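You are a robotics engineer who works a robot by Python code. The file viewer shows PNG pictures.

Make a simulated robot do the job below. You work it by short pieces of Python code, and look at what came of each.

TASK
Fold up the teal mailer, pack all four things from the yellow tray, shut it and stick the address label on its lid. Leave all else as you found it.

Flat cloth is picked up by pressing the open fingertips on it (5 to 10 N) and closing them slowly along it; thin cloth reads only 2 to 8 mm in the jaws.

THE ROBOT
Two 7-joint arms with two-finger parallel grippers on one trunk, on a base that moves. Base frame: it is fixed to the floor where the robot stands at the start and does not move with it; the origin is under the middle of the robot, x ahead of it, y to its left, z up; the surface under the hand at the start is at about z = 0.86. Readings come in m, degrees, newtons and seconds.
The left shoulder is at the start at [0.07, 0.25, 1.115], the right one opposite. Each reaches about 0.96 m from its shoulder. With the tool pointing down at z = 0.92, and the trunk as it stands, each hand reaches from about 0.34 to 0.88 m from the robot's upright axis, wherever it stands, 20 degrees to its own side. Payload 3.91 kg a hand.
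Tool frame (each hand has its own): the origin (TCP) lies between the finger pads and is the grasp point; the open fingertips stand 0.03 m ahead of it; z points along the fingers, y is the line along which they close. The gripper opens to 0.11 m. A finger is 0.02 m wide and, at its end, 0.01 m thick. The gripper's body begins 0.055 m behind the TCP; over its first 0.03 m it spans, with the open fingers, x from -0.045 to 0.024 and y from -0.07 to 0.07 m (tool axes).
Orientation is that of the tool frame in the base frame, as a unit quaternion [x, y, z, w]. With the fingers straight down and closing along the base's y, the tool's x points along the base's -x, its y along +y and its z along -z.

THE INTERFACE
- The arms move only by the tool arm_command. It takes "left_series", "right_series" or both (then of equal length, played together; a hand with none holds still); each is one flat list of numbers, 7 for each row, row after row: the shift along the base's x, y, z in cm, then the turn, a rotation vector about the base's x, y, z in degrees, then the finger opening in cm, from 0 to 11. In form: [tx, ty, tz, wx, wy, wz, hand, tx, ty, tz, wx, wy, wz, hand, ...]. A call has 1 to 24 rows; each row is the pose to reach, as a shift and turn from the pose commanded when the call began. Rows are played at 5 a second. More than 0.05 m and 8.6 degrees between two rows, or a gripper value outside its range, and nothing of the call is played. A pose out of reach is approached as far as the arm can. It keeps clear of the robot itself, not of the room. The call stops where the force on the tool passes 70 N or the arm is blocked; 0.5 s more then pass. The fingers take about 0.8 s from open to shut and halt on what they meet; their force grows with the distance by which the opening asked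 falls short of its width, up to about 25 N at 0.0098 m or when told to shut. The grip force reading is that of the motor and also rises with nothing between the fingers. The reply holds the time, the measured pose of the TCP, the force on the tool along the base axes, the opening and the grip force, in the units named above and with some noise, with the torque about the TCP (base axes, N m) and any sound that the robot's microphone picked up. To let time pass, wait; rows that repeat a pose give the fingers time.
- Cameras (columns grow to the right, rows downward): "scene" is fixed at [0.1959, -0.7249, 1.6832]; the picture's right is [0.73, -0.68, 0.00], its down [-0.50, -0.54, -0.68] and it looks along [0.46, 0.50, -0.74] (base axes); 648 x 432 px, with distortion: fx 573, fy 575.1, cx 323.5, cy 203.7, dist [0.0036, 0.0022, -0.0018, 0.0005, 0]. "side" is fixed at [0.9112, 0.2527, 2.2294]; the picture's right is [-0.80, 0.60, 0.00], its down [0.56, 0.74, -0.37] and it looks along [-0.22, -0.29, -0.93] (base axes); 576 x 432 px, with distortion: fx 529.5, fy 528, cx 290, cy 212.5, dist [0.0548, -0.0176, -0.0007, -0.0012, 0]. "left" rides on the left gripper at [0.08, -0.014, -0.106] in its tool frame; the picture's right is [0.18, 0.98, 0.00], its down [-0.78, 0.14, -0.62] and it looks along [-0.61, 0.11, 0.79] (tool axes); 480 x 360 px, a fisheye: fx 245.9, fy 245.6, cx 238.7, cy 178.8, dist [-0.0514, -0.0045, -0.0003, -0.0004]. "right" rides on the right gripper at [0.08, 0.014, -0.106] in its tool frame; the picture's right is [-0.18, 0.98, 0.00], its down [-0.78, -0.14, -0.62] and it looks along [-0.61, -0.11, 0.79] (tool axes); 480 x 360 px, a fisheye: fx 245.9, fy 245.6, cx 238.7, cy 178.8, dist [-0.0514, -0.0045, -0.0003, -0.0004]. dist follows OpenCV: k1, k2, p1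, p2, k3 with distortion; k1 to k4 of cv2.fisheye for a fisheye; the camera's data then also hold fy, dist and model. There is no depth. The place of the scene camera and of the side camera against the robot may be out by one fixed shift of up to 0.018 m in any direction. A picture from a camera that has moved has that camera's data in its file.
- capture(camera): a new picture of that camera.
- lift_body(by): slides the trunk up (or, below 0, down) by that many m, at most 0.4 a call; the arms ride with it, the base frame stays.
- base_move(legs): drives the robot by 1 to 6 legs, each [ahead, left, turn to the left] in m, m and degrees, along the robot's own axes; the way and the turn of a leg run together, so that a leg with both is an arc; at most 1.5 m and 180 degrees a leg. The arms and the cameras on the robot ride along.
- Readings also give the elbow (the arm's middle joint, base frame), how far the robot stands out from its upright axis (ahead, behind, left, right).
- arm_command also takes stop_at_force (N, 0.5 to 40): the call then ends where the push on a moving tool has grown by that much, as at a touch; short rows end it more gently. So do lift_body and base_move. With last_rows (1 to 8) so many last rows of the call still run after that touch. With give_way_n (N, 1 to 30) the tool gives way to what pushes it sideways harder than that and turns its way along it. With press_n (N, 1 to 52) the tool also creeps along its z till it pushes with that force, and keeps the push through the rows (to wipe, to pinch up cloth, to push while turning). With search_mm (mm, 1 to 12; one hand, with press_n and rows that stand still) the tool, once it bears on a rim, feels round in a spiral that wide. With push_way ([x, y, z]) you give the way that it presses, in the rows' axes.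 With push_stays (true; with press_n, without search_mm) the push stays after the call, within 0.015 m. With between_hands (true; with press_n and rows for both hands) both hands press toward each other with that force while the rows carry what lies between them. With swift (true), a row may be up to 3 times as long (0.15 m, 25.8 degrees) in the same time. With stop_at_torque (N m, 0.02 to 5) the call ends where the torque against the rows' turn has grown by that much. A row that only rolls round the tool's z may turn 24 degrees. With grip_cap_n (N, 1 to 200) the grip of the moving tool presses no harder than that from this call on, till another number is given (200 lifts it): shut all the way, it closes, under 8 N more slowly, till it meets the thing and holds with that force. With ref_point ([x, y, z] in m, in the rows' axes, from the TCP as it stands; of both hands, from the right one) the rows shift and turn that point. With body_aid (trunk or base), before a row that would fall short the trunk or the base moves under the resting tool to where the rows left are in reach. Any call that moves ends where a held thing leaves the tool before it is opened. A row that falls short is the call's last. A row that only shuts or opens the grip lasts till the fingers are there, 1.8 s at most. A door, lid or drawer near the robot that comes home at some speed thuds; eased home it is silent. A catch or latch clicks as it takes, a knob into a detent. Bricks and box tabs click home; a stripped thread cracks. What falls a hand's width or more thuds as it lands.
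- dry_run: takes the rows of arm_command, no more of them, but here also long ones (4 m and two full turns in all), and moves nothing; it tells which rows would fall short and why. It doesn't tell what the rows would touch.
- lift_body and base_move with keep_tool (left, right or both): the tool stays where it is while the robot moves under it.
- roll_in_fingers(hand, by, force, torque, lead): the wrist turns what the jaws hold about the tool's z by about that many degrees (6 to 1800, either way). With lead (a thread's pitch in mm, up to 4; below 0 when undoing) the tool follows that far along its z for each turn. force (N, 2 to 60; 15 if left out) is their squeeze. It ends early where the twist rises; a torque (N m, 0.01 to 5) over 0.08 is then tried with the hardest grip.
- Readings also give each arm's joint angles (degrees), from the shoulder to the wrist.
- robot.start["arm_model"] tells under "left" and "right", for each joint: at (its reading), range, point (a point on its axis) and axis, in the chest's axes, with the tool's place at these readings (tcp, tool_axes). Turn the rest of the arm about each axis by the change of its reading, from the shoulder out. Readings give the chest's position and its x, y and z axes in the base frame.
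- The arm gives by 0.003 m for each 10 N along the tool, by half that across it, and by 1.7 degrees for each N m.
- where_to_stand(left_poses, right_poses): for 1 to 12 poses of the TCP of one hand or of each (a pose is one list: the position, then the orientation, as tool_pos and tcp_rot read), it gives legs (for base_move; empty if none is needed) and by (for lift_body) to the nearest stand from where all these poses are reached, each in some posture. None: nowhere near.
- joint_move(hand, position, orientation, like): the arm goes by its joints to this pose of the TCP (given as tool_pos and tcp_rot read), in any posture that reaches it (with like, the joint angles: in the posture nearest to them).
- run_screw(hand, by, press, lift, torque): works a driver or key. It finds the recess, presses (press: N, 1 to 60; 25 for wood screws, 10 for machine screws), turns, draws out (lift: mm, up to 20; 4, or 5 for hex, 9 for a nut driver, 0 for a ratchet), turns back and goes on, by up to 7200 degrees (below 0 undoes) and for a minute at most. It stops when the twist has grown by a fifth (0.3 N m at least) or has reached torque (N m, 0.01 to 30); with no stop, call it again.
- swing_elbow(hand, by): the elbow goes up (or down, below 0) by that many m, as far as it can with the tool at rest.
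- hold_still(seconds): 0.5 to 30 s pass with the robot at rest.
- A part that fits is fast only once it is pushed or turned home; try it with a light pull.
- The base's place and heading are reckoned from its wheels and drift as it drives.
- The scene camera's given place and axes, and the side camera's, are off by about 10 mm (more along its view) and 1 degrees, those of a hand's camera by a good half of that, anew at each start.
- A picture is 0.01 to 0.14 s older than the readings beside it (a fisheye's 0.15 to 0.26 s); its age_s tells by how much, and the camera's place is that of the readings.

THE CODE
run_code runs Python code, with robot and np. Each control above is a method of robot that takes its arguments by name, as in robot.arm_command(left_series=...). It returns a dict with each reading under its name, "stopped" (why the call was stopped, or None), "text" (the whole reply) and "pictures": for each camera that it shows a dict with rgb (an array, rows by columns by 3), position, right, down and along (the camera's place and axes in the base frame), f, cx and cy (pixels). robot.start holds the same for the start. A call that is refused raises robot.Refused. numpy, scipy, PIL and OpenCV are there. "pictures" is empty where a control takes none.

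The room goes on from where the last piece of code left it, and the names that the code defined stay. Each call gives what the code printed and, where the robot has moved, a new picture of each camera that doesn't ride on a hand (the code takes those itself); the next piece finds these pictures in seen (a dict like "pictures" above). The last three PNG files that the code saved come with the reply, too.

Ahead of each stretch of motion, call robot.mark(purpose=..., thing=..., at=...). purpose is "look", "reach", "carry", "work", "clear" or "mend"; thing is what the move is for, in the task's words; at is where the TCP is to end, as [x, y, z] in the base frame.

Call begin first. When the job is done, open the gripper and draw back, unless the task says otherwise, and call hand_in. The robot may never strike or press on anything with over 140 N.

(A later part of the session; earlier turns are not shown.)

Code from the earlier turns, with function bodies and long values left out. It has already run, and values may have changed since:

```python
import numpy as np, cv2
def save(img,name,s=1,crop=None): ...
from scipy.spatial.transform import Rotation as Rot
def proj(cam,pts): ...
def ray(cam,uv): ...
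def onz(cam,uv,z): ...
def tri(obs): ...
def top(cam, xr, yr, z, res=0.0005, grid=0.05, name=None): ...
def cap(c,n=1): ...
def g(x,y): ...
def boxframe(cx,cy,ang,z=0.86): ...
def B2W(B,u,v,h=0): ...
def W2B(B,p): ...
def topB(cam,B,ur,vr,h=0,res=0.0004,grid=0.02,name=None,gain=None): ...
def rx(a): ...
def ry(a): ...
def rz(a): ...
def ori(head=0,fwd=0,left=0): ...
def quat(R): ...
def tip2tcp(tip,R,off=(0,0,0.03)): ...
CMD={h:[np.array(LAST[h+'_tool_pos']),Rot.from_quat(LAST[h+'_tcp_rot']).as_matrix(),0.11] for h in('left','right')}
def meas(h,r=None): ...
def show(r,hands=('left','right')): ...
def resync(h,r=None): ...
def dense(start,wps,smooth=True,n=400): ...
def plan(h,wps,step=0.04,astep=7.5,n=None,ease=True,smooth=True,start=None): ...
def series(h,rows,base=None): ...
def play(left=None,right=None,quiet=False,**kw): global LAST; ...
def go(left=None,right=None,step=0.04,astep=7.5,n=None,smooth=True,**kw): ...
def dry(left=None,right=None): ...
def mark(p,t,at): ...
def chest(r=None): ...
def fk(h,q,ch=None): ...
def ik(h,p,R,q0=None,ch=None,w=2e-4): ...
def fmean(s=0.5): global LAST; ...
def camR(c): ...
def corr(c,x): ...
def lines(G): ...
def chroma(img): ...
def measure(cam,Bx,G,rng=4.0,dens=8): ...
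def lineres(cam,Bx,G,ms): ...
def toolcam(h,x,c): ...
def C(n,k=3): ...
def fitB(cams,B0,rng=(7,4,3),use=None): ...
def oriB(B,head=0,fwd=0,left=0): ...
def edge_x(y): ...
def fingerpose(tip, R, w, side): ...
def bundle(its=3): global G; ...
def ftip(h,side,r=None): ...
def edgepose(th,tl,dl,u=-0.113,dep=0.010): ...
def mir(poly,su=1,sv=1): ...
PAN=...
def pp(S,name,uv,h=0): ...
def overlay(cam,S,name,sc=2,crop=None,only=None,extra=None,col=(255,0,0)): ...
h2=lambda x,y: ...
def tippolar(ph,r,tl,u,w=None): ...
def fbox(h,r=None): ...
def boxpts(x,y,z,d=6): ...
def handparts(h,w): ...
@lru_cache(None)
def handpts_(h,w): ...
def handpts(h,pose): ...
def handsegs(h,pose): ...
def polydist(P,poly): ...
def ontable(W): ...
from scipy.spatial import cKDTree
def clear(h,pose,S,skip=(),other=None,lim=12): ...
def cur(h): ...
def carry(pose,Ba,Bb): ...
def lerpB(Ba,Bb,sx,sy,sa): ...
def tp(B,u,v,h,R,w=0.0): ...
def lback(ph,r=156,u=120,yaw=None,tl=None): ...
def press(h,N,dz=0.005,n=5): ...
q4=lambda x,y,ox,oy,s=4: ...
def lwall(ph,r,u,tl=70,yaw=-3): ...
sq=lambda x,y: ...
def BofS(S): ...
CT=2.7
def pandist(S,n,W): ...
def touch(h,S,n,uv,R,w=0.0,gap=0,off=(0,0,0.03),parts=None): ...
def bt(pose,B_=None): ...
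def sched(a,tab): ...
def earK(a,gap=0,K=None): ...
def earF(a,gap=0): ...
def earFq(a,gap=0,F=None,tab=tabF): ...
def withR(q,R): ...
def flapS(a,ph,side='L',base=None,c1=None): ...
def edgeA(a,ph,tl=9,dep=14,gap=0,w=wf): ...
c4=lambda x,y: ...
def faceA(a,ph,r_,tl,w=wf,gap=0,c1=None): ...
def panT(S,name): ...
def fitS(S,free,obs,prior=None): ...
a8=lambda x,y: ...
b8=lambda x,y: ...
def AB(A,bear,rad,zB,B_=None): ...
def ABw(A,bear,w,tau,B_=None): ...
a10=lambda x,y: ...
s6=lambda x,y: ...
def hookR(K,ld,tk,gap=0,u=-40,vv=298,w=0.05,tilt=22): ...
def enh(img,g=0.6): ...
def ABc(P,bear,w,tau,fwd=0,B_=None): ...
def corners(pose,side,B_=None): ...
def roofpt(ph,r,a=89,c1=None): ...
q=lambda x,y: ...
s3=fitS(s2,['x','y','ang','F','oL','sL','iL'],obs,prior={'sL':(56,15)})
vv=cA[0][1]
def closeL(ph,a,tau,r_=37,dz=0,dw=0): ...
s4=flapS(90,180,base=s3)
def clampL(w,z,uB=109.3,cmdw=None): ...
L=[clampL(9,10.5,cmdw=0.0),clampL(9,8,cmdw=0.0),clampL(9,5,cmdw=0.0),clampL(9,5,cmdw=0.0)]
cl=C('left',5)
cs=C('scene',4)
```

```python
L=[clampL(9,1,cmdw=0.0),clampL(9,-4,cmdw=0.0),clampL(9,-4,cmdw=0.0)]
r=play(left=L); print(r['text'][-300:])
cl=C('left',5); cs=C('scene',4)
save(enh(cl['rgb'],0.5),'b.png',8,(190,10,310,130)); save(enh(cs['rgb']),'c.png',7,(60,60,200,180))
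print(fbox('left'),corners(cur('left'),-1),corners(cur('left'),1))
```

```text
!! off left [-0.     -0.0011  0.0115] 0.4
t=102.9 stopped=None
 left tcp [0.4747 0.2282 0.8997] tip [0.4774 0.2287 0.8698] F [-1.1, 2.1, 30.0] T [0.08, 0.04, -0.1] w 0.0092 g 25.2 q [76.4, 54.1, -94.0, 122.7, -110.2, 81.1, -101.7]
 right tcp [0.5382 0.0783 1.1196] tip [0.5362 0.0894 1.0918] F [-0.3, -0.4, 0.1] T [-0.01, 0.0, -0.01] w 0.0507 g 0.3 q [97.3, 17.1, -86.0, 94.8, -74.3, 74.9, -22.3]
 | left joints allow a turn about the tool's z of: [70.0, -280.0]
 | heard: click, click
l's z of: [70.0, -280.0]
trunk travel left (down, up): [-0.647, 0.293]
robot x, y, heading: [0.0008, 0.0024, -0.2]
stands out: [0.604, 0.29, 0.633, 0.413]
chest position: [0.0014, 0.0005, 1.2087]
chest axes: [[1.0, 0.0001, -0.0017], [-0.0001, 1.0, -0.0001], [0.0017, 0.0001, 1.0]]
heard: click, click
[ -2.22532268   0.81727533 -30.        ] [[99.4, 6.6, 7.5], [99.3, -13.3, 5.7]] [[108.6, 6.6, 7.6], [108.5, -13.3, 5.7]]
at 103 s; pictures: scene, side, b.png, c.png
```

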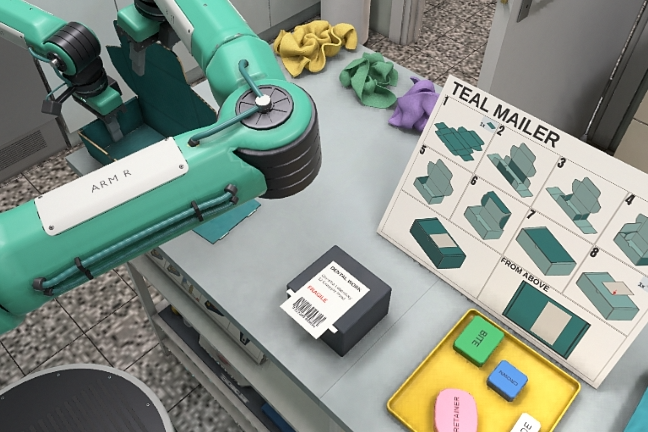

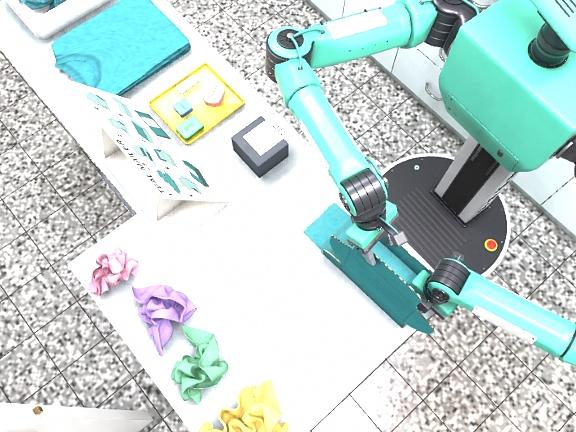

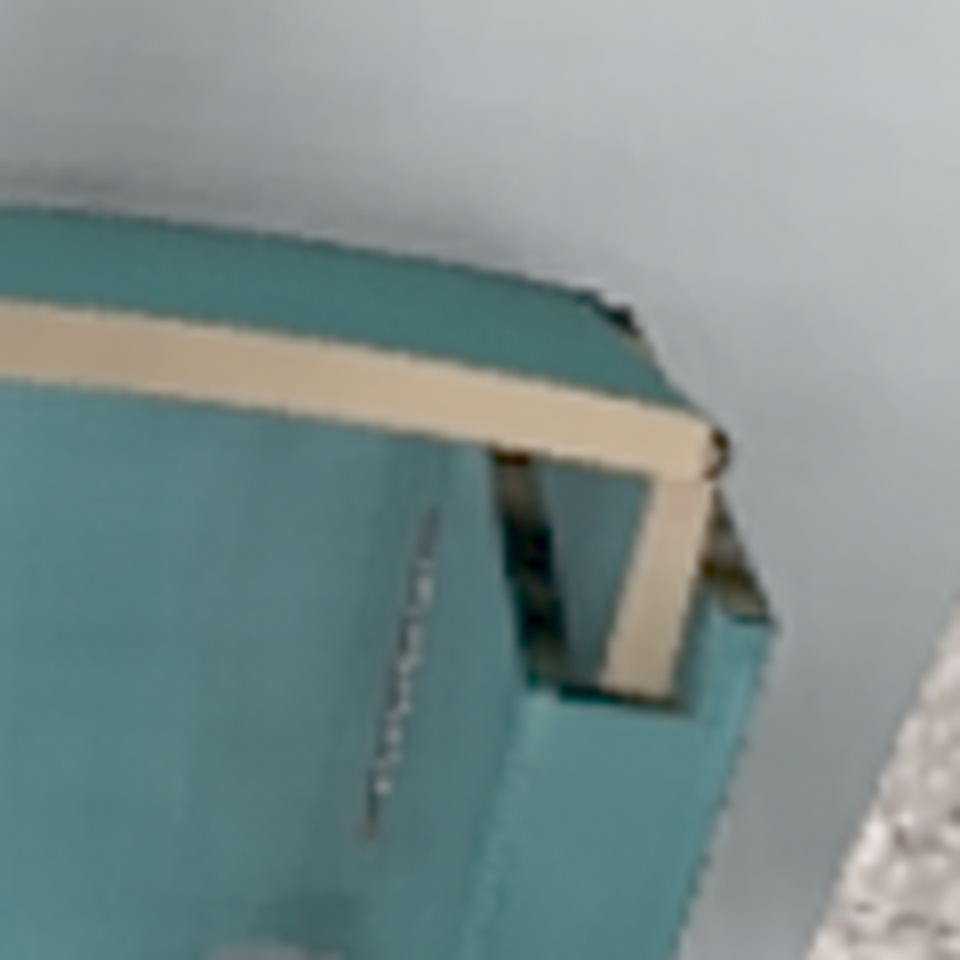

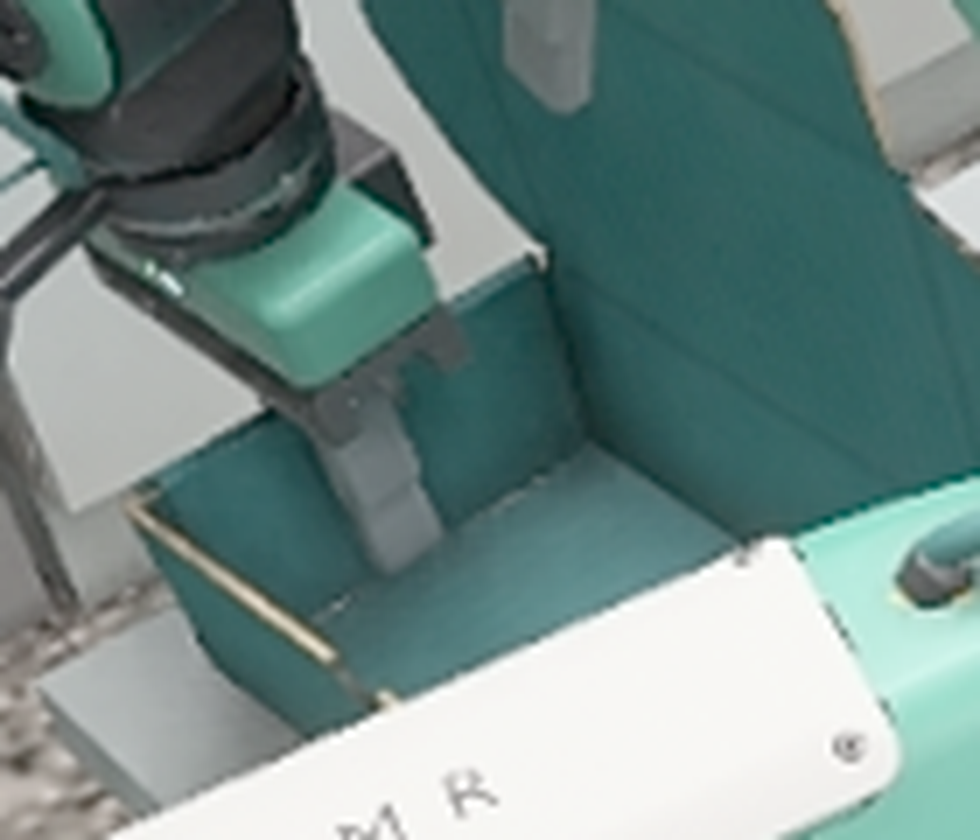

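```python
cl=C('left',4); cr=C('right',4); cd=C('side',4); cs=C('scene',4)
s4=flapS(90,180,base=dict(s3,F=86,K=86,lid=9))
overlay(dict(cl,rgb=enh(cl['rgb'],0.6)),s4,'a.png',2,only=['base','F','K','oR']); overlay(dict(cr,rgb=enh(cr['rgb'],0.7)),s4,'b.png',4,(110,0,330,250),only=['base','F','oR','sR','iR','eFR','oL']); overlay(cd,s4,'c.png',5,(290,180,450,350))
```

```text
at 103 s; pictures: a.png, b.png, c.png
```

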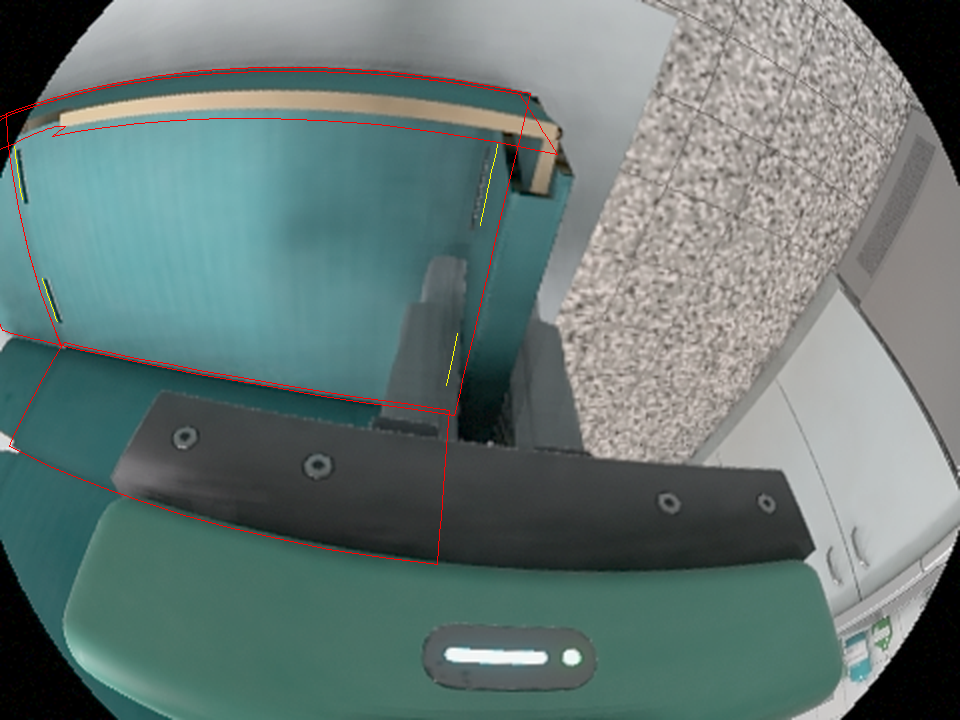

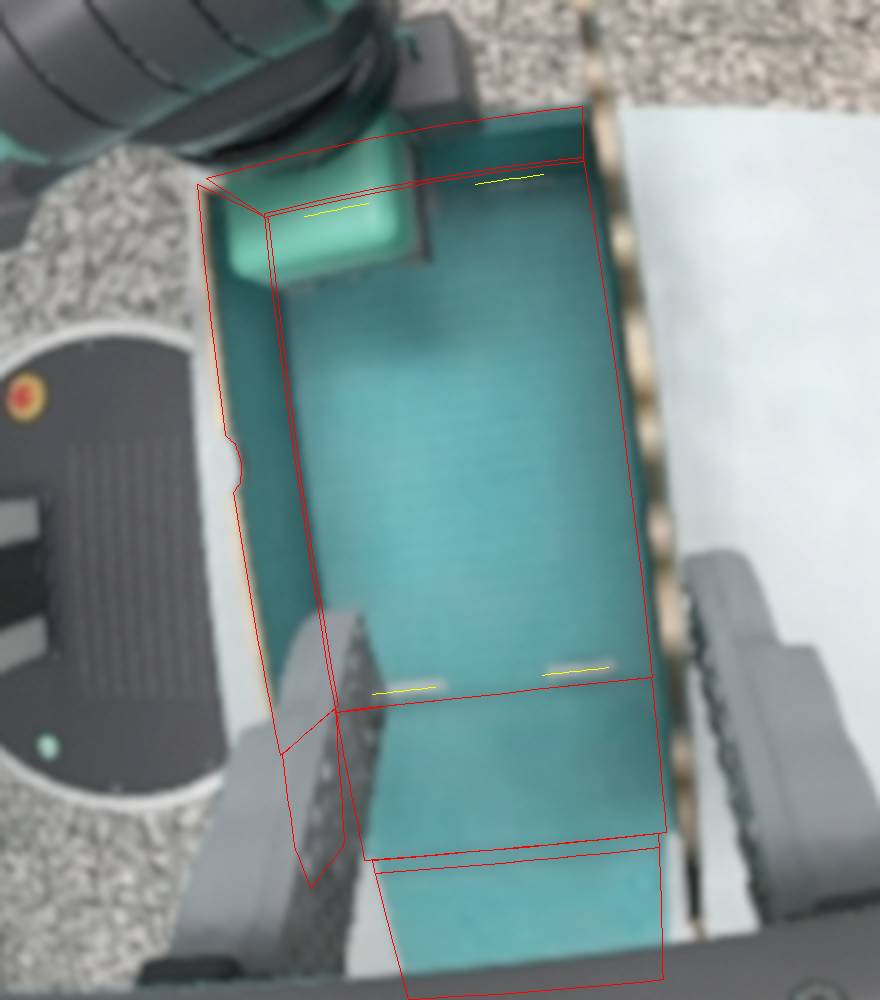

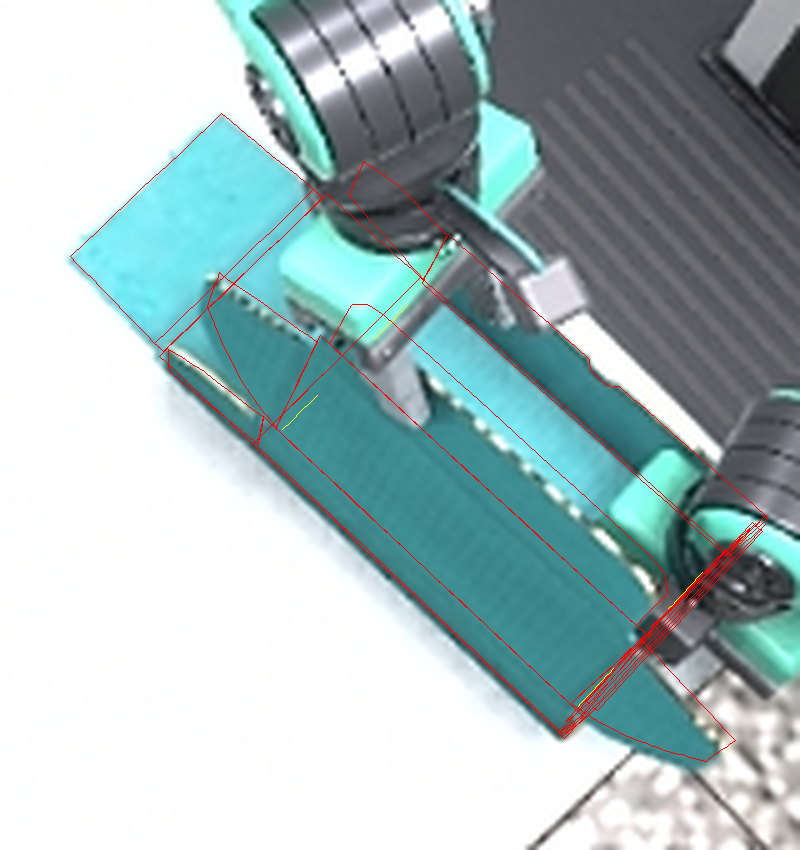

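```python
S=dict(s4,x=0.4950,y=0.1265,ang=7.6,F=84,K=85,lid=6,tuck=1,eFR=-6,eKR=-4,eFL=90,eKL=90,wR=0); B=BofS(S); sc=dict(S)
tKR=[(0,-48,-3,45),(45,-46,4,42),(90,-42,12,36),(150,-36,24,27)]
tFR=[(0,-38,8,26),(90,-32,0,24),(150,-28,-6,20)]
def earKR(a,gap=0):
    s=dict(S,eKR=a); return touch('right',s,'eKR',(-105-47,66.1+24),oriB(B,*sched(a,tKR)),gap=gap),s
def earFR(a,gap=0):
    s=dict(S,eKR=72,eFR=a); return touch('right',s,'eFR',(-105-47,-66.1-24),oriB(B,*sched(a,tFR)),gap=gap),s
qq=None
for f,al in((earKR,(-4,20,45,70,95,120,148)),(earFR,(-6,20,45,70,95,120,148))):
    for a in al:
        p,s_=f(a); qq,e,ea,pts=ik('right',p[0],p[1],qq)
        print(a,bt(p),clear('right',p,s_,other=cur('left'),lim=14),qq.round(0),round(e,4),pts[3].round(2))
```

```text
-4 [-151.   89.   21.] ['tip+/eKR 8', 'fin+/eKR 8', 'tip-/eKR 1', 'tip-/table 13', 'fin-/eKR 0'] [  65.   31.  -78.   84.  -72.   60. -100.] 0.0 [ 0.39 -0.44  1.07]
20 [-154.   66.   23.] ['tip+/eKR 5', 'fin+/eKR 9', 'tip-/eKR 0', 'tip-/oR 13', 'fin-/eKR 6'] [ 65.  35. -79.  92. -77.  57. -96.] 0.0 [ 0.38 -0.46  1.07]
45 [-146.   43.   25.] ['tip+/eKR 1', 'fin+/eKR 10', 'tip-/eKR 0', 'fin-/eKR 10', 'body/wR 0'] [ 65.  37. -81. 100. -84.  52. -90.] 0.0 [ 0.37 -0.48  1.08]
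70 [-133.   28.   26.] ['tip+/eKR 0', 'fin+/eKR 9', 'tip-/eKR 3', 'body/wR 2'] [ 66.  37. -83. 106. -95.  51. -82.] 0.0 [ 0.37 -0.48  1.08]
95 [-114.   20.   27.] ['tip+/eKR 0', 'fin+/eKR 9', 'tip-/eKR 6', 'body/wR 7'] [  67.   35.  -84.  110. -107.   51.  -74.] 0.0 [ 0.38 -0.46  1.08]
120 [-90.  23.  27.] ['tip+/eKR 0', 'fin+/eKR 8', 'tip-/eKR 8'] [  67.   32.  -85.  111. -119.   54.  -67.] 0.0 [ 0.39 -0.44  1.07]
148 [-71.  33.  26.] ['tip+/eKR 0', 'fin+/eKR 9', 'tip-/eKR 7'] [  68.   27.  -87.  111. -129.   58.  -63.] 0.0 [ 0.41 -0.41  1.07]
-6 [-150.  -92.   20.] ['tip+/eFR 4', 'fin+/eFR 0', 'tip-/eFR 9', 'fin-/eFR 9'] [  67.   42.  -88.  127. -114.   62.  -64.] 0.0 [ 0.35 -0.5   1.09]
20 [-155.  -69.   22.] ['tip+/eFR 2', 'fin+/eFR 0', 'tip-/eFR 10'] [  69.   41.  -87.  122. -108.   63.  -70.] 0.0 [ 0.36 -0.5   1.1 ]
45 [-148.  -45.   25.] ['tip+/eFR 0', 'fin+/eFR 0', 'tip-/eFR 10'] [  70.   38.  -87.  117. -103.   64.  -75.] 0.0 [ 0.38 -0.48  1.1 ]
70 [-133.  -29.   27.] ['tip+/eFR 0', 'fin+/eFR 2', 'tip-/eFR 9'] [  71.   34.  -86.  112. -100.   66.  -78.] 0.0 [ 0.39 -0.46  1.1 ]
95 [-115.  -21.   28.] ['tip+/eFR 0', 'fin+/eFR 4', 'tip-/eFR 7'] [ 72.  31. -86. 109. -97.  68. -80.] 0.0 [ 0.4  -0.43  1.1 ]
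120 [-93. -21.  27.] ['tip+/eFR 0', 'fin+/eFR 6', 'tip-/eFR 4', 'fin-/eFR 13'] [ 73.  26. -87. 106. -96.  70. -81.] 0.0 [ 0.42 -0.41  1.1 ]
148 [-71. -35.  26.] ['tip+/eFR 0', 'fin+/eFR 8', 'tip-/eFR 0', 'fin-/eFR 8'] [ 73.  23. -88. 105. -95.  72. -80.] 0.0 [ 0.43 -0.38  1.1 ]
at 103 s; pictures: none, as the robot has not moved
```

```python
tKR=[(0,-76,-2,34),(45,-72,8,38),(90,-60,20,38),(120,-50,25,33),(150,-40,27,27)]
qq=None
for a in (-4,20,45,70,95,120,148):
    p,s_=earKR(a); qq,e,ea,pts=ik('right',p[0],p[1],qq)
    print(a,bt(p),clear('right',p,s_,skip=[('tip','eKR'),('fin','eKR')],other=cur('left'),lim=22),qq.round(0),round(e,4),pts[3].round(2))
print(bt(cur('right')))
```

```text
-4 [-150.   94.   20.] ['tip+/table 17', 'tip-/table 16', 'cam/wR 7'] [ 74.  29. -87.  85. -77.  61. -64.] 0.0 [ 0.41 -0.43  1.11]
20 [-154.   66.   23.] ['tip+/oR 18', 'tip+/table 19', 'tip-/oR 15', 'tip-/sR 19', 'tip-/table 17', 'cam/wR 12'] [ 73.  34. -88.  95. -82.  55. -61.] 0.0 [ 0.39 -0.46  1.11]
45 [-148.   45.   25.] ['tip+/oR 19', 'tip+/table 21', 'tip-/oR 16', 'tip-/table 18', 'body/wR 18'] [ 71.  38. -88. 102. -89.  48. -58.] 0.0 [ 0.38 -0.48  1.11]
70 [-131.   28.   26.] ['tip+/oR 22', 'tip-/oR 17', 'tip-/table 19', 'body/wR 8'] [  70.   39.  -89.  110. -104.   44.  -53.] 0.0 [ 0.37 -0.48  1.1 ]
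95 [-113.   21.   27.] ['tip-/oR 18', 'tip-/table 20', 'body/eFR 8', 'body/wR 12'] [  68.   37.  -89.  114. -119.   44.  -49.] 0.0 [ 0.37 -0.48  1.09]
120 [-91.  22.  27.] ['tip-/base 19', 'tip-/oR 19', 'tip-/table 21', 'body/eFR 2', 'body/wR 22'] [  69.   33.  -91.  115. -130.   49.  -47.] 0.0 [ 0.39 -0.45  1.09]
148 [-71.  34.  26.] ['tip+/K 21', 'tip-/base 19', 'tip-/table 21', 'body/lid 19', 'body/eFR 11'] [  72.   27.  -94.  113. -134.   54.  -51.] 0.0 [ 0.41 -0.41  1.1 ]
[-42.  36. 229.]
at 103 s; pictures: none, as the robot has not moved
```

```python
from scipy.optimize import minimize
def mind(h,pose,S_,parts=('body','cam','wrist'),pans=None,other=None):
    H=handpts(h,pose); W=np.vstack([H[k] for k in H if k in parts or k[:3] in parts])
    d=[pandist(S_,n,W).min() for n in (pans or PAN)]
    m=ontable(W)
    if m.any(): d.append((W[m,2].min()-0.861)*1000)
    if other is not None:
        O=np.vstack(list(handpts('right' if h=='left' else 'left',other).values())); d.append(cKDTree(O).query(W)[0].min()*1000-10)
    return min(d)
import itertools,time
t0=time.time()
for a in (-4,45,70,95,120,148):
    s_=dict(S,eKR=a); res=[]
    for hd,fw,lf in itertools.product((-90,-75,-60,-45,-30,-15),(-5,5,15,25),(20,30,40,50,60)):
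        p=touch('right',s_,'eKR',(-152,66.1+28),oriB(B,hd,fw,lf))
        res.append((round(mind('right',p,s_,pans=['wR','lid','eFR','F','tuck'])),hd,fw,lf))
    res.sort(reverse=True); print(a,[r for r in res if r[0]>=20][-14:] if res[0][0]>=20 else res[:6],'best',res[:4])
print(time.time()-t0)
```

```text
-4 [(27, -60, 25, 40), (27, -90, 15, 60), (25, -30, 5, 50), (25, -60, 15, 50), (25, -60, -5, 60), (23, -90, -5, 30), (22, -15, -5, 50), (22, -45, -5, 40), (22, -60, 15, 40), (21, -45, 15, 50), (21, -45, 15, 40), (20, -60, -5, 40), (20, -75, 25, 50), (20, -75, -5, 40)] best [(45, -90, -5, 50), (37, -75, -5, 50), (36, -60, -5, 50), (34, -90, 5, 50)]
45 [(25, -75, 25, 40), (24, -15, 25, 30), (24, -15, 15, 50), (24, -45, 25, 40), (24, -75, 5, 40), (23, -60, 25, 40), (22, -75, 15, 60), (22, -75, 15, 40), (22, -90, 25, 60), (22, -90, 25, 30), (22, -90, 5, 40), (21, -15, 25, 20), (21, -30, 25, 40), (21, -60, 5, 60)] best [(49, -90, 15, 50), (39, -75, 5, 50), (38, -75, 15, 50), (37, -90, 5, 50)]
70 [(24, -75, 15, 60), (23, -75, -5, 50), (22, -45, 15, 50), (22, -60, 5, 60), (22, -60, -5, 60), (22, -75, 15, 50), (21, -30, 25, 50), (21, -60, 25, 50), (20, -30, 15, 50), (20, -60, 25, 40), (20, -60, 15, 50), (20, -75, 5, 50), (20, -90, 15, 40), (20, -90, -5, 50)] best [(42, -15, 25, 30), (38, -90, 5, 60), (37, -75, -5, 60), (37, -90, -5, 60)]
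95 [(43, -15, 25, 30), (43, -15, 25, 20), (36, -15, 25, 40), (32, -30, 25, 40), (31, -15, 15, 40), (29, -15, 15, 50), (29, -30, 25, 30), (29, -90, 5, 60), (28, -30, 25, 20), (26, -15, 15, 30), (26, -15, 15, 20), (22, -30, 25, 50), (20, -15, 25, 50), (20, -75, -5, 60)] best [(43, -15, 25, 30), (43, -15, 25, 20), (36, -15, 25, 40), (32, -30, 25, 40)]
120 [(37, -15, 25, 30), (36, -15, 25, 40), (36, -15, 25, 20), (28, -15, 15, 50), (25, -15, 15, 20), (24, -15, 15, 30), (23, -15, 15, 40), (22, -30, 25, 40), (21, -30, 25, 50), (20, -15, 25, 50), (20, -30, 25, 30), (20, -30, 25, 20)] best [(37, -15, 25, 30), (36, -15, 25, 40), (36, -15, 25, 20), (28, -15, 15, 50)]
148 [(32, -15, 25, 20), (30, -15, 25, 30), (28, -15, 25, 40), (25, -30, 25, 30), (24, -30, 25, 40), (24, -30, 25, 20), (20, -30, 25, 50)] best [(32, -15, 25, 20), (30, -15, 25, 30), (28, -15, 25, 40), (25, -30, 25, 30)]
2.664640426635742
at 103 s; pictures: none, as the robot has not moved
```

```python
tKR=[(-4,-24,0,53),(20,-20,10,52),(45,-16,19,46),(70,-15,24,37),(95,-15,25,31),(150,-15,25,24)]
tFR=[(-6,-22,10,28),(90,-18,2,24),(150,-14,-6,20)]
def earKR(a,gap=0):
    s=dict(S,eKR=a); return touch('right',s,'eKR',(-152,66.1+27),oriB(B,*sched(a,tKR)),gap=gap),s
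def earFR(a,gap=0):
    s=dict(S,eKR=72,eFR=a); return touch('right',s,'eFR',(-152,-66.1-24),oriB(B,*sched(a,tFR)),gap=gap),s
def chk(h,rows,Sf,other=None,lim=12,skip=(),every=1):
    qq=None
    for i,p in enumerate(rows):
        qq,e,ea,pts=ik(h,p[0],p[1],qq)
        if i%every==0 or i==len(rows)-1 or e>0.001:
            print(i,bt(p),'w%.0f'%(p[2]*1000),clear(h,p,Sf(i) if callable(Sf) else Sf,skip=skip,other=other,lim=lim),qq.round(0).astype(int).tolist(),'ERR %.3f'%e if e>0.001 else '','elb',pts[3].round(2))
als=(-4,20,45,70,95,120,148)
chk('right',[earKR(a)[0] for a in als],lambda i:dict(S,eKR=als[i]),cur('left'),22,[('tip','eKR'),('fin','eKR')])
chk('right',[earFR(a)[0] for a in als],lambda i:dict(S,eKR=72,eFR=als[i]),cur('left'),22,[('tip','eFR'),('fin','eFR')])
resync('right')
app=[tp(B,-85,42,240,oriB(B,-80,0,27),0.056),tp(B,-140,60,225,oriB(B,-62,0,36),0.05),tp(B,-182,92,130,oriB(B,-40,0,48),0.01),tp(B,-172,106,55,oriB(B,-27,0,53),0),earKR(-4,8)[0]]
rowsA=plan('right',app)
chk('right',rowsA,S,cur('left'),18)
```

```text
0 [-151.   87.   24.] w0 ['tip-/oR 21', 'tip-/table 16', 'body/table 18'] [58, 33, -70, 86, -71, 58, -129]  elb [ 0.37 -0.45  1.03]
1 [-153.   63.   26.] w0 ['tip-/oR 17', 'tip-/table 19', 'body/table 21'] [55, 39, -71, 98, -81, 47, -127]  elb [ 0.34 -0.48  1.03]
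2 [-148.   45.   28.] w0 ['tip-/oR 19', 'tip-/table 21'] [54, 41, -72, 108, -102, 43, -116]  elb [ 0.33 -0.5   1.03]
3 [-135.   29.   29.] w0 ['tip-/oR 20'] [54, 39, -73, 114, -122, 51, -101]  elb [ 0.33 -0.48  1.02]
4 [-113.   21.   30.] w0 ['tip-/oR 21'] [56, 34, -74, 116, -130, 60, -94]  elb [ 0.35 -0.46  1.02]
5 [-91.  23.  30.] w0 ['tip-/base 21'] [57, 29, -75, 115, -133, 65, -91]  elb [ 0.37 -0.43  1.02]
6 [-72.  33.  29.] w0 ['tip-/base 21'] [59, 25, -77, 112, -134, 69, -89]  elb [ 0.39 -0.4   1.02]
0 [-151.  -87.   21.] w0 ['tip-/oR 22', 'tip-/table 18'] [83, 41, -107, 127, -114, 47, -74]  elb [ 0.38 -0.5   1.17]
1 [-154.  -67.   23.] w0 ['tip-/oR 18', 'tip-/sR 20', 'tip-/table 20'] [85, 40, -106, 123, -107, 48, -80]  elb [ 0.38 -0.49  1.18]
2 [-148.  -45.   25.] w0 ['tip-/oR 20'] [86, 37, -106, 118, -100, 49, -86]  elb [ 0.4  -0.48  1.18]
3 [-131.  -28.   27.] w0 ['tip-/oR 22'] [86, 33, -105, 113, -96, 51, -89]  elb [ 0.41 -0.45  1.18]
4 [-114.  -21.   28.] w0 ['tip+/eKR 21', 'fin+/eKR 21', 'tip-/eKR 21'] [86, 30, -104, 110, -92, 53, -91]  elb [ 0.42 -0.43  1.18]
5 [-94. -21.  28.] w0 [] [86, 26, -103, 106, -88, 56, -93]  elb [ 0.44 -0.4   1.18]
6 [-72. -33.  26.] w0 ['tip-/base 21'] [86, 22, -103, 104, -85, 59, -94]  elb [ 0.45 -0.38  1.18]
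0 [-59.  38. 234.] w52 ['tip+/tuck 0', 'fin+/tuck 1'] [96, 20, -85, 96, -74, 75, -27]  elb [ 0.45 -0.37  1.25]
1 [-88.  43. 240.] w56 ['tip+/tuck 0', 'fin+/tuck 12'] [94, 25, -83, 98, -73, 74, -36]  elb [ 0.44 -0.4   1.24]
2 [-110.   49.  237.] w54 ['tip+/tuck 7'] [92, 29, -81, 98, -73, 72, -46]  elb [ 0.43 -0.42  1.23]
3 [-129.   55.  231.] w52 [] [89, 32, -79, 98, -72, 71, -56]  elb [ 0.42 -0.44  1.21]
4 [-144.   62.  222.] w47 [] [86, 34, -77, 97, -71, 70, -66]  elb [ 0.41 -0.45  1.19]
5 [-160.   71.  202.] w36 [] [82, 36, -76, 96, -70, 68, -77]  elb [ 0.4  -0.47  1.17]
6 [-174.   81.  172.] w24 [] [77, 37, -74, 94, -69, 66, -89]  elb [ 0.39 -0.48  1.14]
7 [-182.   90.  139.] w13 [] [72, 37, -73, 92, -68, 65, -101]  elb [ 0.38 -0.48  1.12]
8 [-181.   98.  105.] w7 [] [68, 36, -72, 88, -67, 63, -112]  elb [ 0.38 -0.47  1.09]
9 [-175.  105.   70.] w2 [] [64, 35, -71, 85, -67, 61, -123]  elb [ 0.38 -0.46  1.07]
10 [-162.  102.   36.] w0 ['tip+/eKR 17', 'tip-/eKR 14'] [61, 33, -71, 83, -68, 59, -130]  elb [ 0.37 -0.45  1.05]
11 [-150.   95.   23.] w0 ['tip+/eKR 11', 'fin+/eKR 11', 'tip-/eKR 7', 'tip-/table 15', 'fin-/eKR 8', 'body/table 18'] [59, 32, -71, 84, -69, 58, -130]  elb [ 0.37 -0.45  1.04]
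at 103 s; pictures: none, as the robot has not moved
```

```python
def earKR(a,gap=0):
    s=dict(S,eKR=a); return touch('right',s,'eKR',(-152,66.1+30),oriB(B,*sched(a,tKR)),gap=gap),s
app[-1]=earKR(-4,8)[0]
rowsA=plan('right',app)
strK=plan('right',[earKR(a)[0] for a in (-4,20,45,70,95,120,146)],step=0.02,start=list(rowsA[-1]))
mark('reach','back right ear of the teal mailer',rowsA[-1][0])
r=play(right=rowsA,quiet=True); print(r['stopped'],r['right_force'],r['right_elbow'] if 'right_elbow' in r else [k for k in r if 'elb' in k])
if not r['stopped']:
    mark('work','back right ear of the teal mailer',strK[-1][0])
    r=play(right=strK+[strK[-1]])
cr=C('right'); cl=C('left')
overlay(dict(cr,rgb=enh(cr['rgb'],0.7)),dict(S,eKR=146),'a.png',2,only=['base','eKR','eFR','oR'])
print(fbox('right'),fbox('left'))
```

```text
None [0.5, 0.2, 0.2] [0.3726, -0.4475, 1.0413]
!! off right [0.0036 0.0005 0.0019] 0.1
t=109.4 stopped=None
 left tcp [0.4746 0.2299 0.9004] tip [0.4773 0.2304 0.8705] F [-1.6, 3.1, 28.2] T [0.05, 0.14, -0.1] w 0.0089 g 24.8 q [75.9, 54.0, -94.3, 122.5, -110.8, 80.6, -101.6]
 right tcp [0.5297 0.0454 0.9214] tip [0.5403 0.0589 0.8968] F [-1.2, 1.0, -0.1] T [0.03, 0.04, -0.01] w 0.0000 g 19.4 q [65.2, 26.0, -83.5, 112.3, -132.1, 64.7, -84.7]
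 | right joints allow a turn about the tool's z of: [300.0, -170.0]
[-1.14992321  1.05720226  0.1       ] [ -3.2843784    1.17595005 -28.2       ]
at 109 s; pictures: scene, side, a.png
```

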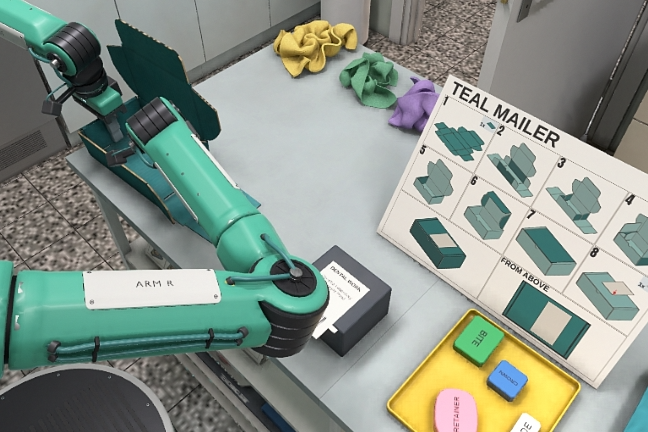

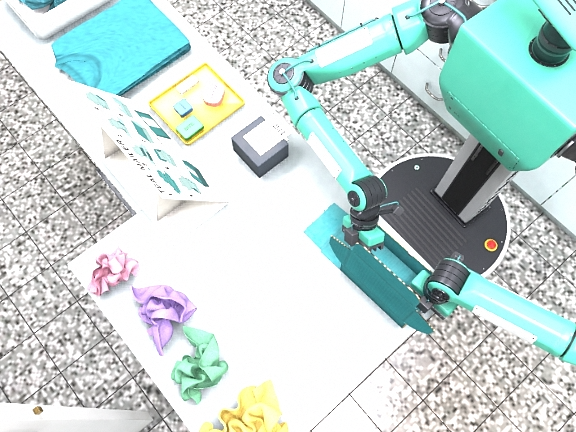

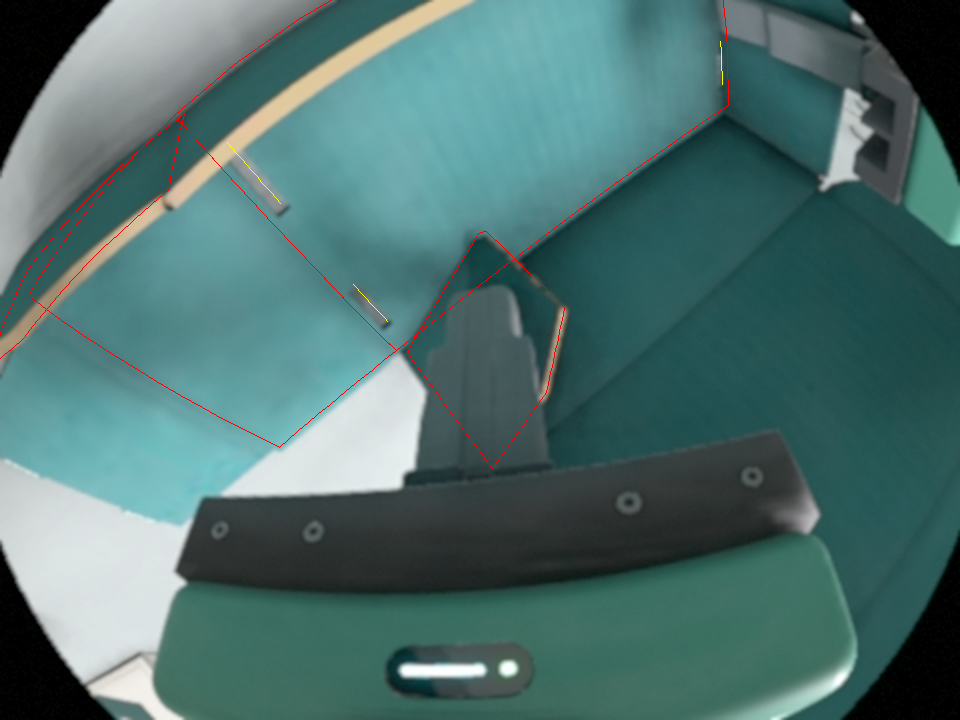

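```python
resync('right')
def earFR(a,gap=0):
    s=dict(S,eKR=72,eFR=a); return touch('right',s,'eFR',(-152,-66.1-27),oriB(B,*sched(a,tFR)),gap=gap),s
tr=[earKR(120,2)[0],earKR(95,5)[0],tp(B,-150,0,36,oriB(B,-18,19,30)),tp(B,-188,-50,32,oriB(B,-20,14,29)),tp(B,-184,-92,27,oriB(B,-22,11,28)),earFR(-6,8)[0]]
rowsT=plan('right',tr,step=0.035)
strF=plan('right',[earFR(a)[0] for a in (-6,20,45,70,95,120,146)],step=0.02,start=list(rowsT[-1]))
chk('right',rowsT,dict(S,eKR=72),cur('left'),14)
```

```text
0 [-84.  25.  33.] w0 ['tip-/eKR 12', 'fin-/eKR 3'] [64, 29, -83, 114, -132, 62, -85]  elb [ 0.39 -0.42  1.06]
1 [-115.   21.   33.] w0 ['tip+/eKR 0', 'fin+/eKR 0', 'tip-/eKR 0', 'fin-/eKR 0'] [62, 35, -82, 116, -129, 56, -89]  elb [ 0.37 -0.46  1.06]
2 [-144.    5.   36.] w0 ['tip+/eKR 11'] [63, 39, -81, 118, -121, 56, -91]  elb [ 0.36 -0.49  1.07]
3 [-169.  -17.   35.] w0 [] [63, 44, -81, 120, -116, 57, -92]  elb [ 0.34 -0.51  1.08]
4 [-188.  -45.   32.] w0 [] [63, 47, -81, 124, -114, 58, -92]  elb [ 0.32 -0.53  1.09]
5 [-185.  -79.   29.] w0 ['tip+/eFR 10'] [62, 48, -82, 128, -115, 60, -88]  elb [ 0.32 -0.53  1.08]
6 [-166.  -98.   24.] w0 ['tip+/eFR 8', 'fin+/eFR 8', 'tip-/eFR 12'] [61, 46, -83, 129, -117, 62, -83]  elb [ 0.33 -0.52  1.07]
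7 [-149.  -97.   23.] w0 ['tip+/eFR 9', 'fin+/eFR 8', 'tip-/eFR 12', 'fin-/eFR 13'] [61, 43, -83, 128, -118, 63, -81]  elb [ 0.34 -0.51  1.07]
at 109 s; pictures: none, as the robot has not moved
```

```python
mark('reach','front right ear of the teal mailer',rowsT[-1][0])
r=play(right=rowsT,quiet=True)
if not r['stopped']:
    mark('work','front right ear of the teal mailer',strF[-1][0])
    r=play(right=strF+[strF[-1]])
cr=C('right')
overlay(dict(cr,rgb=enh(cr['rgb'],0.7)),dict(S,eKR=72,eFR=146),'a.png',2,only=['base','eKR','eFR','oR'])
print(fbox('right'),fbox('left'))
```

```text
!! off right [-0.0027  0.0018  0.0026] 0.5
t=114.1 stopped=None
 left tcp [0.4746 0.2298 0.9002] tip [0.4773 0.2303 0.8703] F [-0.5, 0.9, 27.7] T [0.02, 0.12, -0.06] w 0.0089 g 24.8 q [76.1, 54.0, -94.2, 122.6, -110.6, 80.7, -101.6]
 right tcp [0.476  0.0411 0.9212] tip [0.4719 0.0511 0.8932] F [0.7, -0.3, -0.5] T [0.02, -0.02, 0.02] w 0.0000 g 19.4 q [69.9, 22.5, -83.6, 105.4, -97.2, 75.3, -93.2]
 | right joints allow a turn about the tool's z of: [270.0, -70.0]
[ 0.38994414 -0.65417396  0.5       ] [ -0.95822218   0.37657702 -27.7       ]
at 114 s; pictures: scene, side, a.png
```

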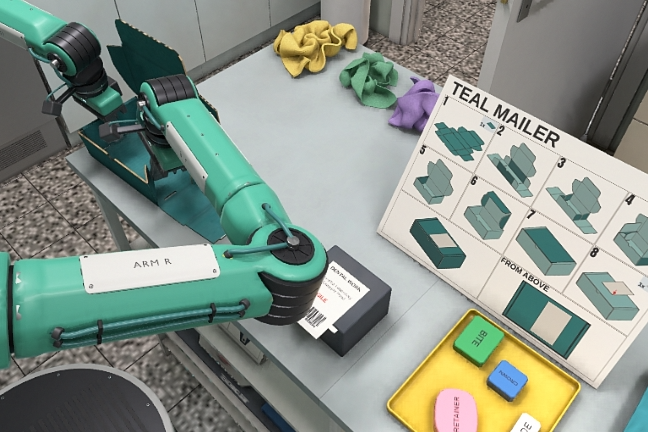

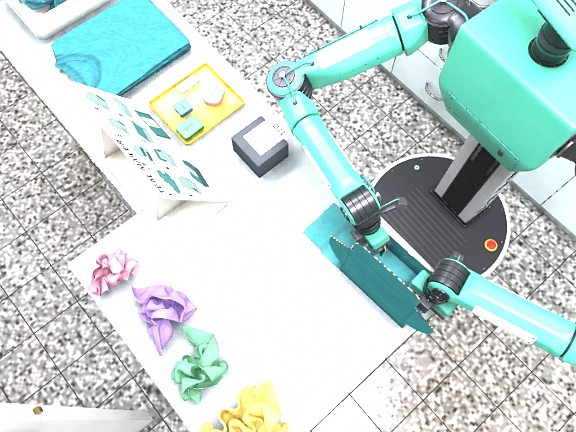

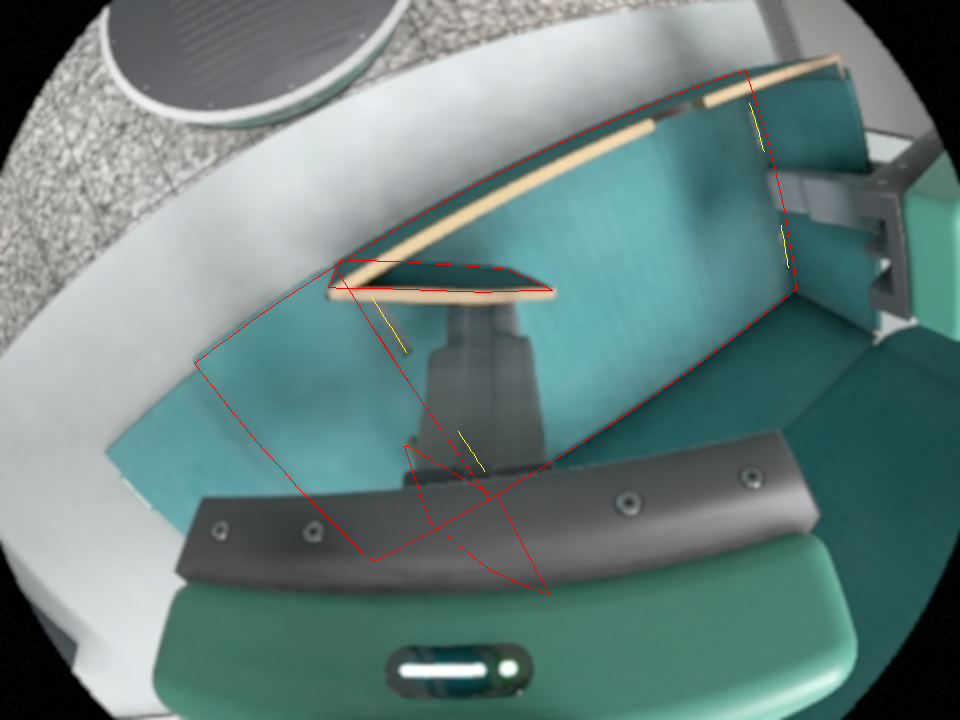

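```python
resync('right')
S.update(eKR=72,eFR=72)
L0=cur('left'); L0=(L0[0],CMD['left'][1].copy(),0.0)
print('cmd-meas',(CMD['left'][0]-L0[0]).round(4))
L0=(np.r_[CMD['left'][0][:2],L0[0][2]],L0[1],0.0)
piv=B2W(B,0.1103,0,-0.0027)
def rollL(rho,dz=-0.002):
    Q=Rot.from_rotvec(-B['v']*np.radians(rho)).as_matrix()
    return (piv+Q@(L0[0]-piv)+[0,0,dz],Q@L0[1],0.0)
def rolledS(S_,rho): return dict(S_,roll=-rho,z=0.1103*np.sin(np.radians(rho)))
def edgeR(a,ph,rho=0,tl=13,dep=13,gap=0,w=0.0):
    s=rolledS(flapS(a,ph,'R',base=S),rho); R=oriB(B,0,0,tl)
    e=pp(s,'iR',(-249,0),h=-CT*0.6)[0]-B['u']*gap/1000
    return (tip2tcp(e,R,(0,w/2+0.010,0.03-dep/1000)),R,w)
pre=edgeR(0,0,3.2,gap=9)
print(bt(pre),clear('right',pre,rolledS(S,3.2)))
tr=[earFR(120,2)[0],earFR(95,5)[0],tp(B,-165,-8,36,oriB(B,-12,1,20)),tp(B,-240,0,33,oriB(B,-4,0,15)),tp(B,-270,0,22,oriB(B,0,0,13)),pre]
rowsT=plan('right',tr,step=0.035)
n=len(rowsT)
Lr=[rollL(0,-0.008),rollL(0,-0.005)]+[rollL(0,-0.003)]*(n-4)+[rollL(1.5),rollL(3.5),rollL(4.8)]
chk('right',rowsT,S,cur('left'),14)
mark('reach','right side flap of the teal mailer',pre[0])
r=play(right=rowsT,left=Lr)
cr=C('right'); cs=C('scene',4); cl=C('left')
sr=rolledS(S,3.2)
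overlay(dict(cr,rgb=enh(cr['rgb'],0.7)),sr,'a.png',2,only=['base','eKR','eFR','oR','sR','iR'])
overlay(cs,sr,'b.png',5,(100,100,300,270),only=['base','F','eKR','eFR','oR','sR','iR'])
print(fbox('right'),fbox('left'))
```

```text
cmd-meas [ 0.0001 -0.0005 -0.012 ]
[-265.   -0.    4.] ['tip+/iR 9', 'tip+/table 6', 'fin+/iR 10', 'tip-/table 3']
0 [-85. -24.  30.] w0 ['fin-/eFR 3'] [69, 25, -83, 105, -98, 74, -95]  elb [ 0.42 -0.4   1.09]
1 [-115.  -21.   31.] w0 ['tip+/eFR 0', 'fin+/eFR 0', 'tip-/eFR 0', 'fin-/eFR 1'] [68, 30, -82, 110, -101, 71, -94]  elb [ 0.4  -0.43  1.08]
2 [-147.  -14.   34.] w0 ['tip+/eFR 12'] [69, 34, -82, 110, -100, 72, -100]  elb [ 0.39 -0.45  1.09]
3 [-178.   -6.   36.] w0 [] [71, 36, -82, 109, -98, 74, -106]  elb [ 0.39 -0.47  1.1 ]
4 [-211.   -2.   35.] w0 [] [71, 39, -83, 109, -97, 75, -113]  elb [ 0.38 -0.48  1.11]
5 [-244.    0.   33.] w0 [] [72, 42, -83, 108, -96, 77, -119]  elb [ 0.37 -0.5   1.12]
6 [-270.   -0.   18.] w0 [] [71, 44, -84, 108, -97, 76, -125]  elb [ 0.36 -0.51  1.12]
7 [-265.   -0.    4.] w0 ['tip+/iR 8', 'tip+/table 6', 'tip-/table 3'] [70, 43, -85, 107, -99, 75, -125]  elb [ 0.36 -0.51  1.11]
t=116.9 stopped=None
 left tcp [0.4741 0.2309 0.9006] tip [0.477  0.229  0.8708] F [0.5, -0.3, 3.0] T [0.11, -0.21, 0.0] w 0.0089 g 25.2 q [74.9, 56.9, -93.0, 123.4, -109.7, 76.3, -103.7]
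 right tcp [ 0.531  -0.1429  0.8958] tip [ 0.5301 -0.1363  0.8665] F [0.3, -0.2, 0.8] T [0.02, 0.01, 0.02] w 0.0000 g 19.9 q [70.8, 43.5, -85.5, 108.3, -99.1, 75.3, -124.2]
 | left joints allow a turn about the tool's z of: [70.0, -280.0]
 | right joints allow a turn about the tool's z of: [300.0, -40.0]
[ 0.23792003 -0.27091338 -0.8       ] [ 0.36349286 -0.45593085 -3.        ]
at 117 s; pictures: scene, side, a.png, b.png
```

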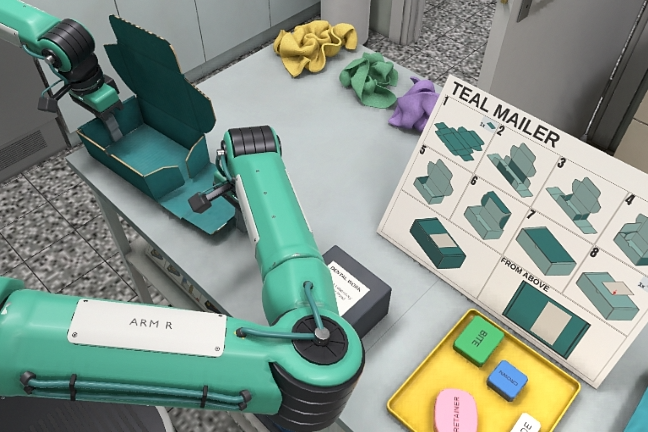

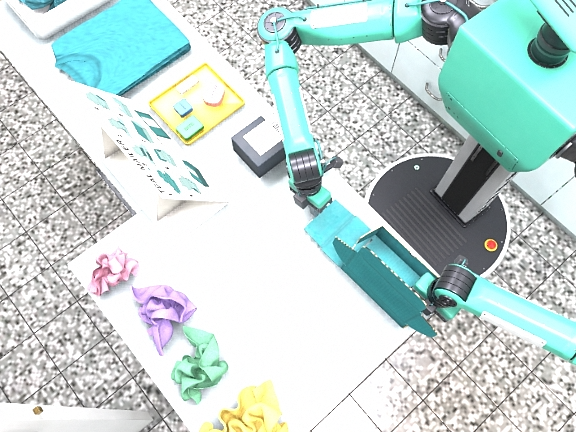

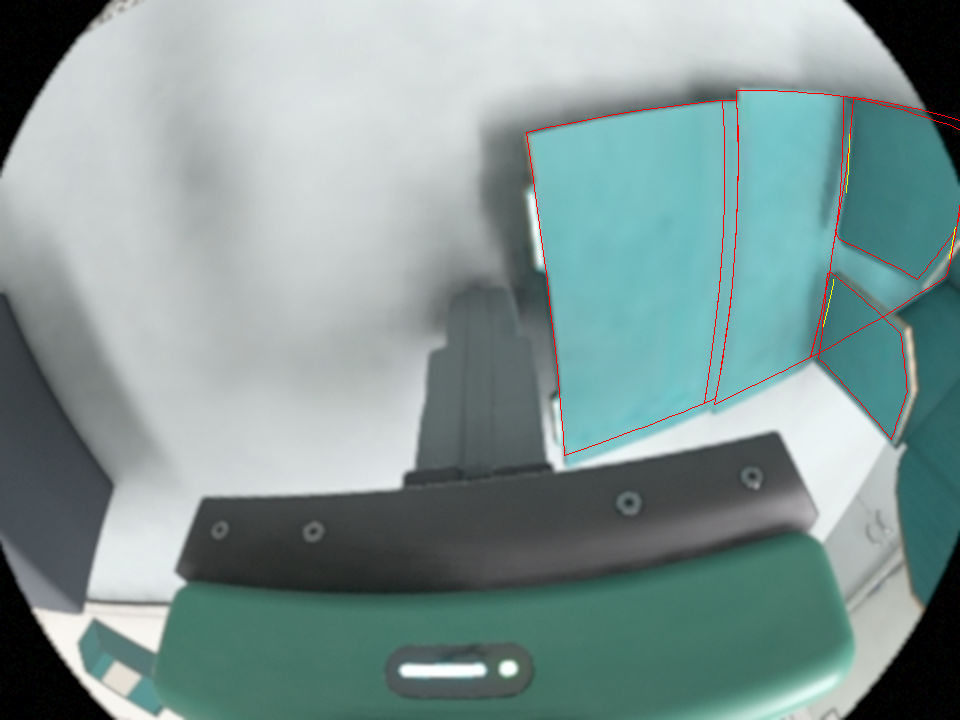

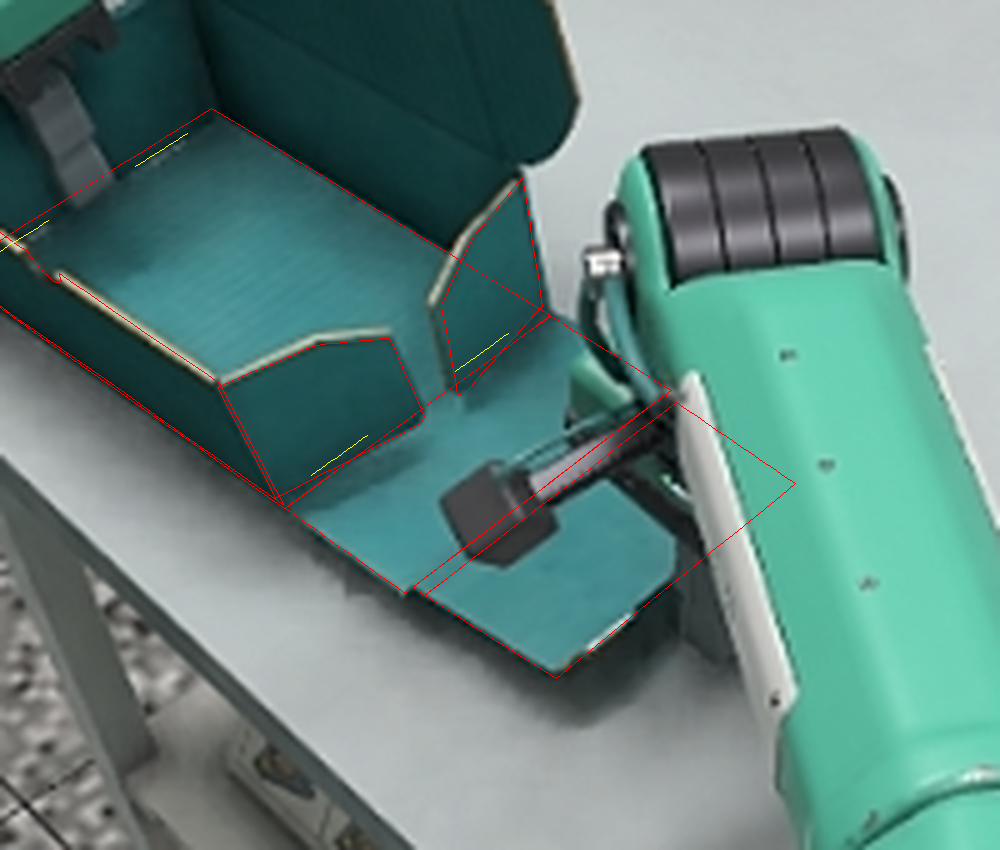

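```python
resync('right')
mark('work','right side flap of the teal mailer',edgeR(14,70)[0])
r=play(right=[edgeR(0,0,3.2,gap=4),edgeR(0,0,3.2,gap=-1.5),edgeR(0,0,3.2,gap=-1.5)],quiet=True)
print(bt(cur('right')),bt(CMD['right']),fbox('right'),fbox('left'))
```

```text
[-255.   -1.    2.] [-254.   -0.    4.] [ 0.48906569 -0.64094832  0.2       ] [-0.28413902 -0.13879847 -2.6       ]
at 118 s; pictures: scene, side
```

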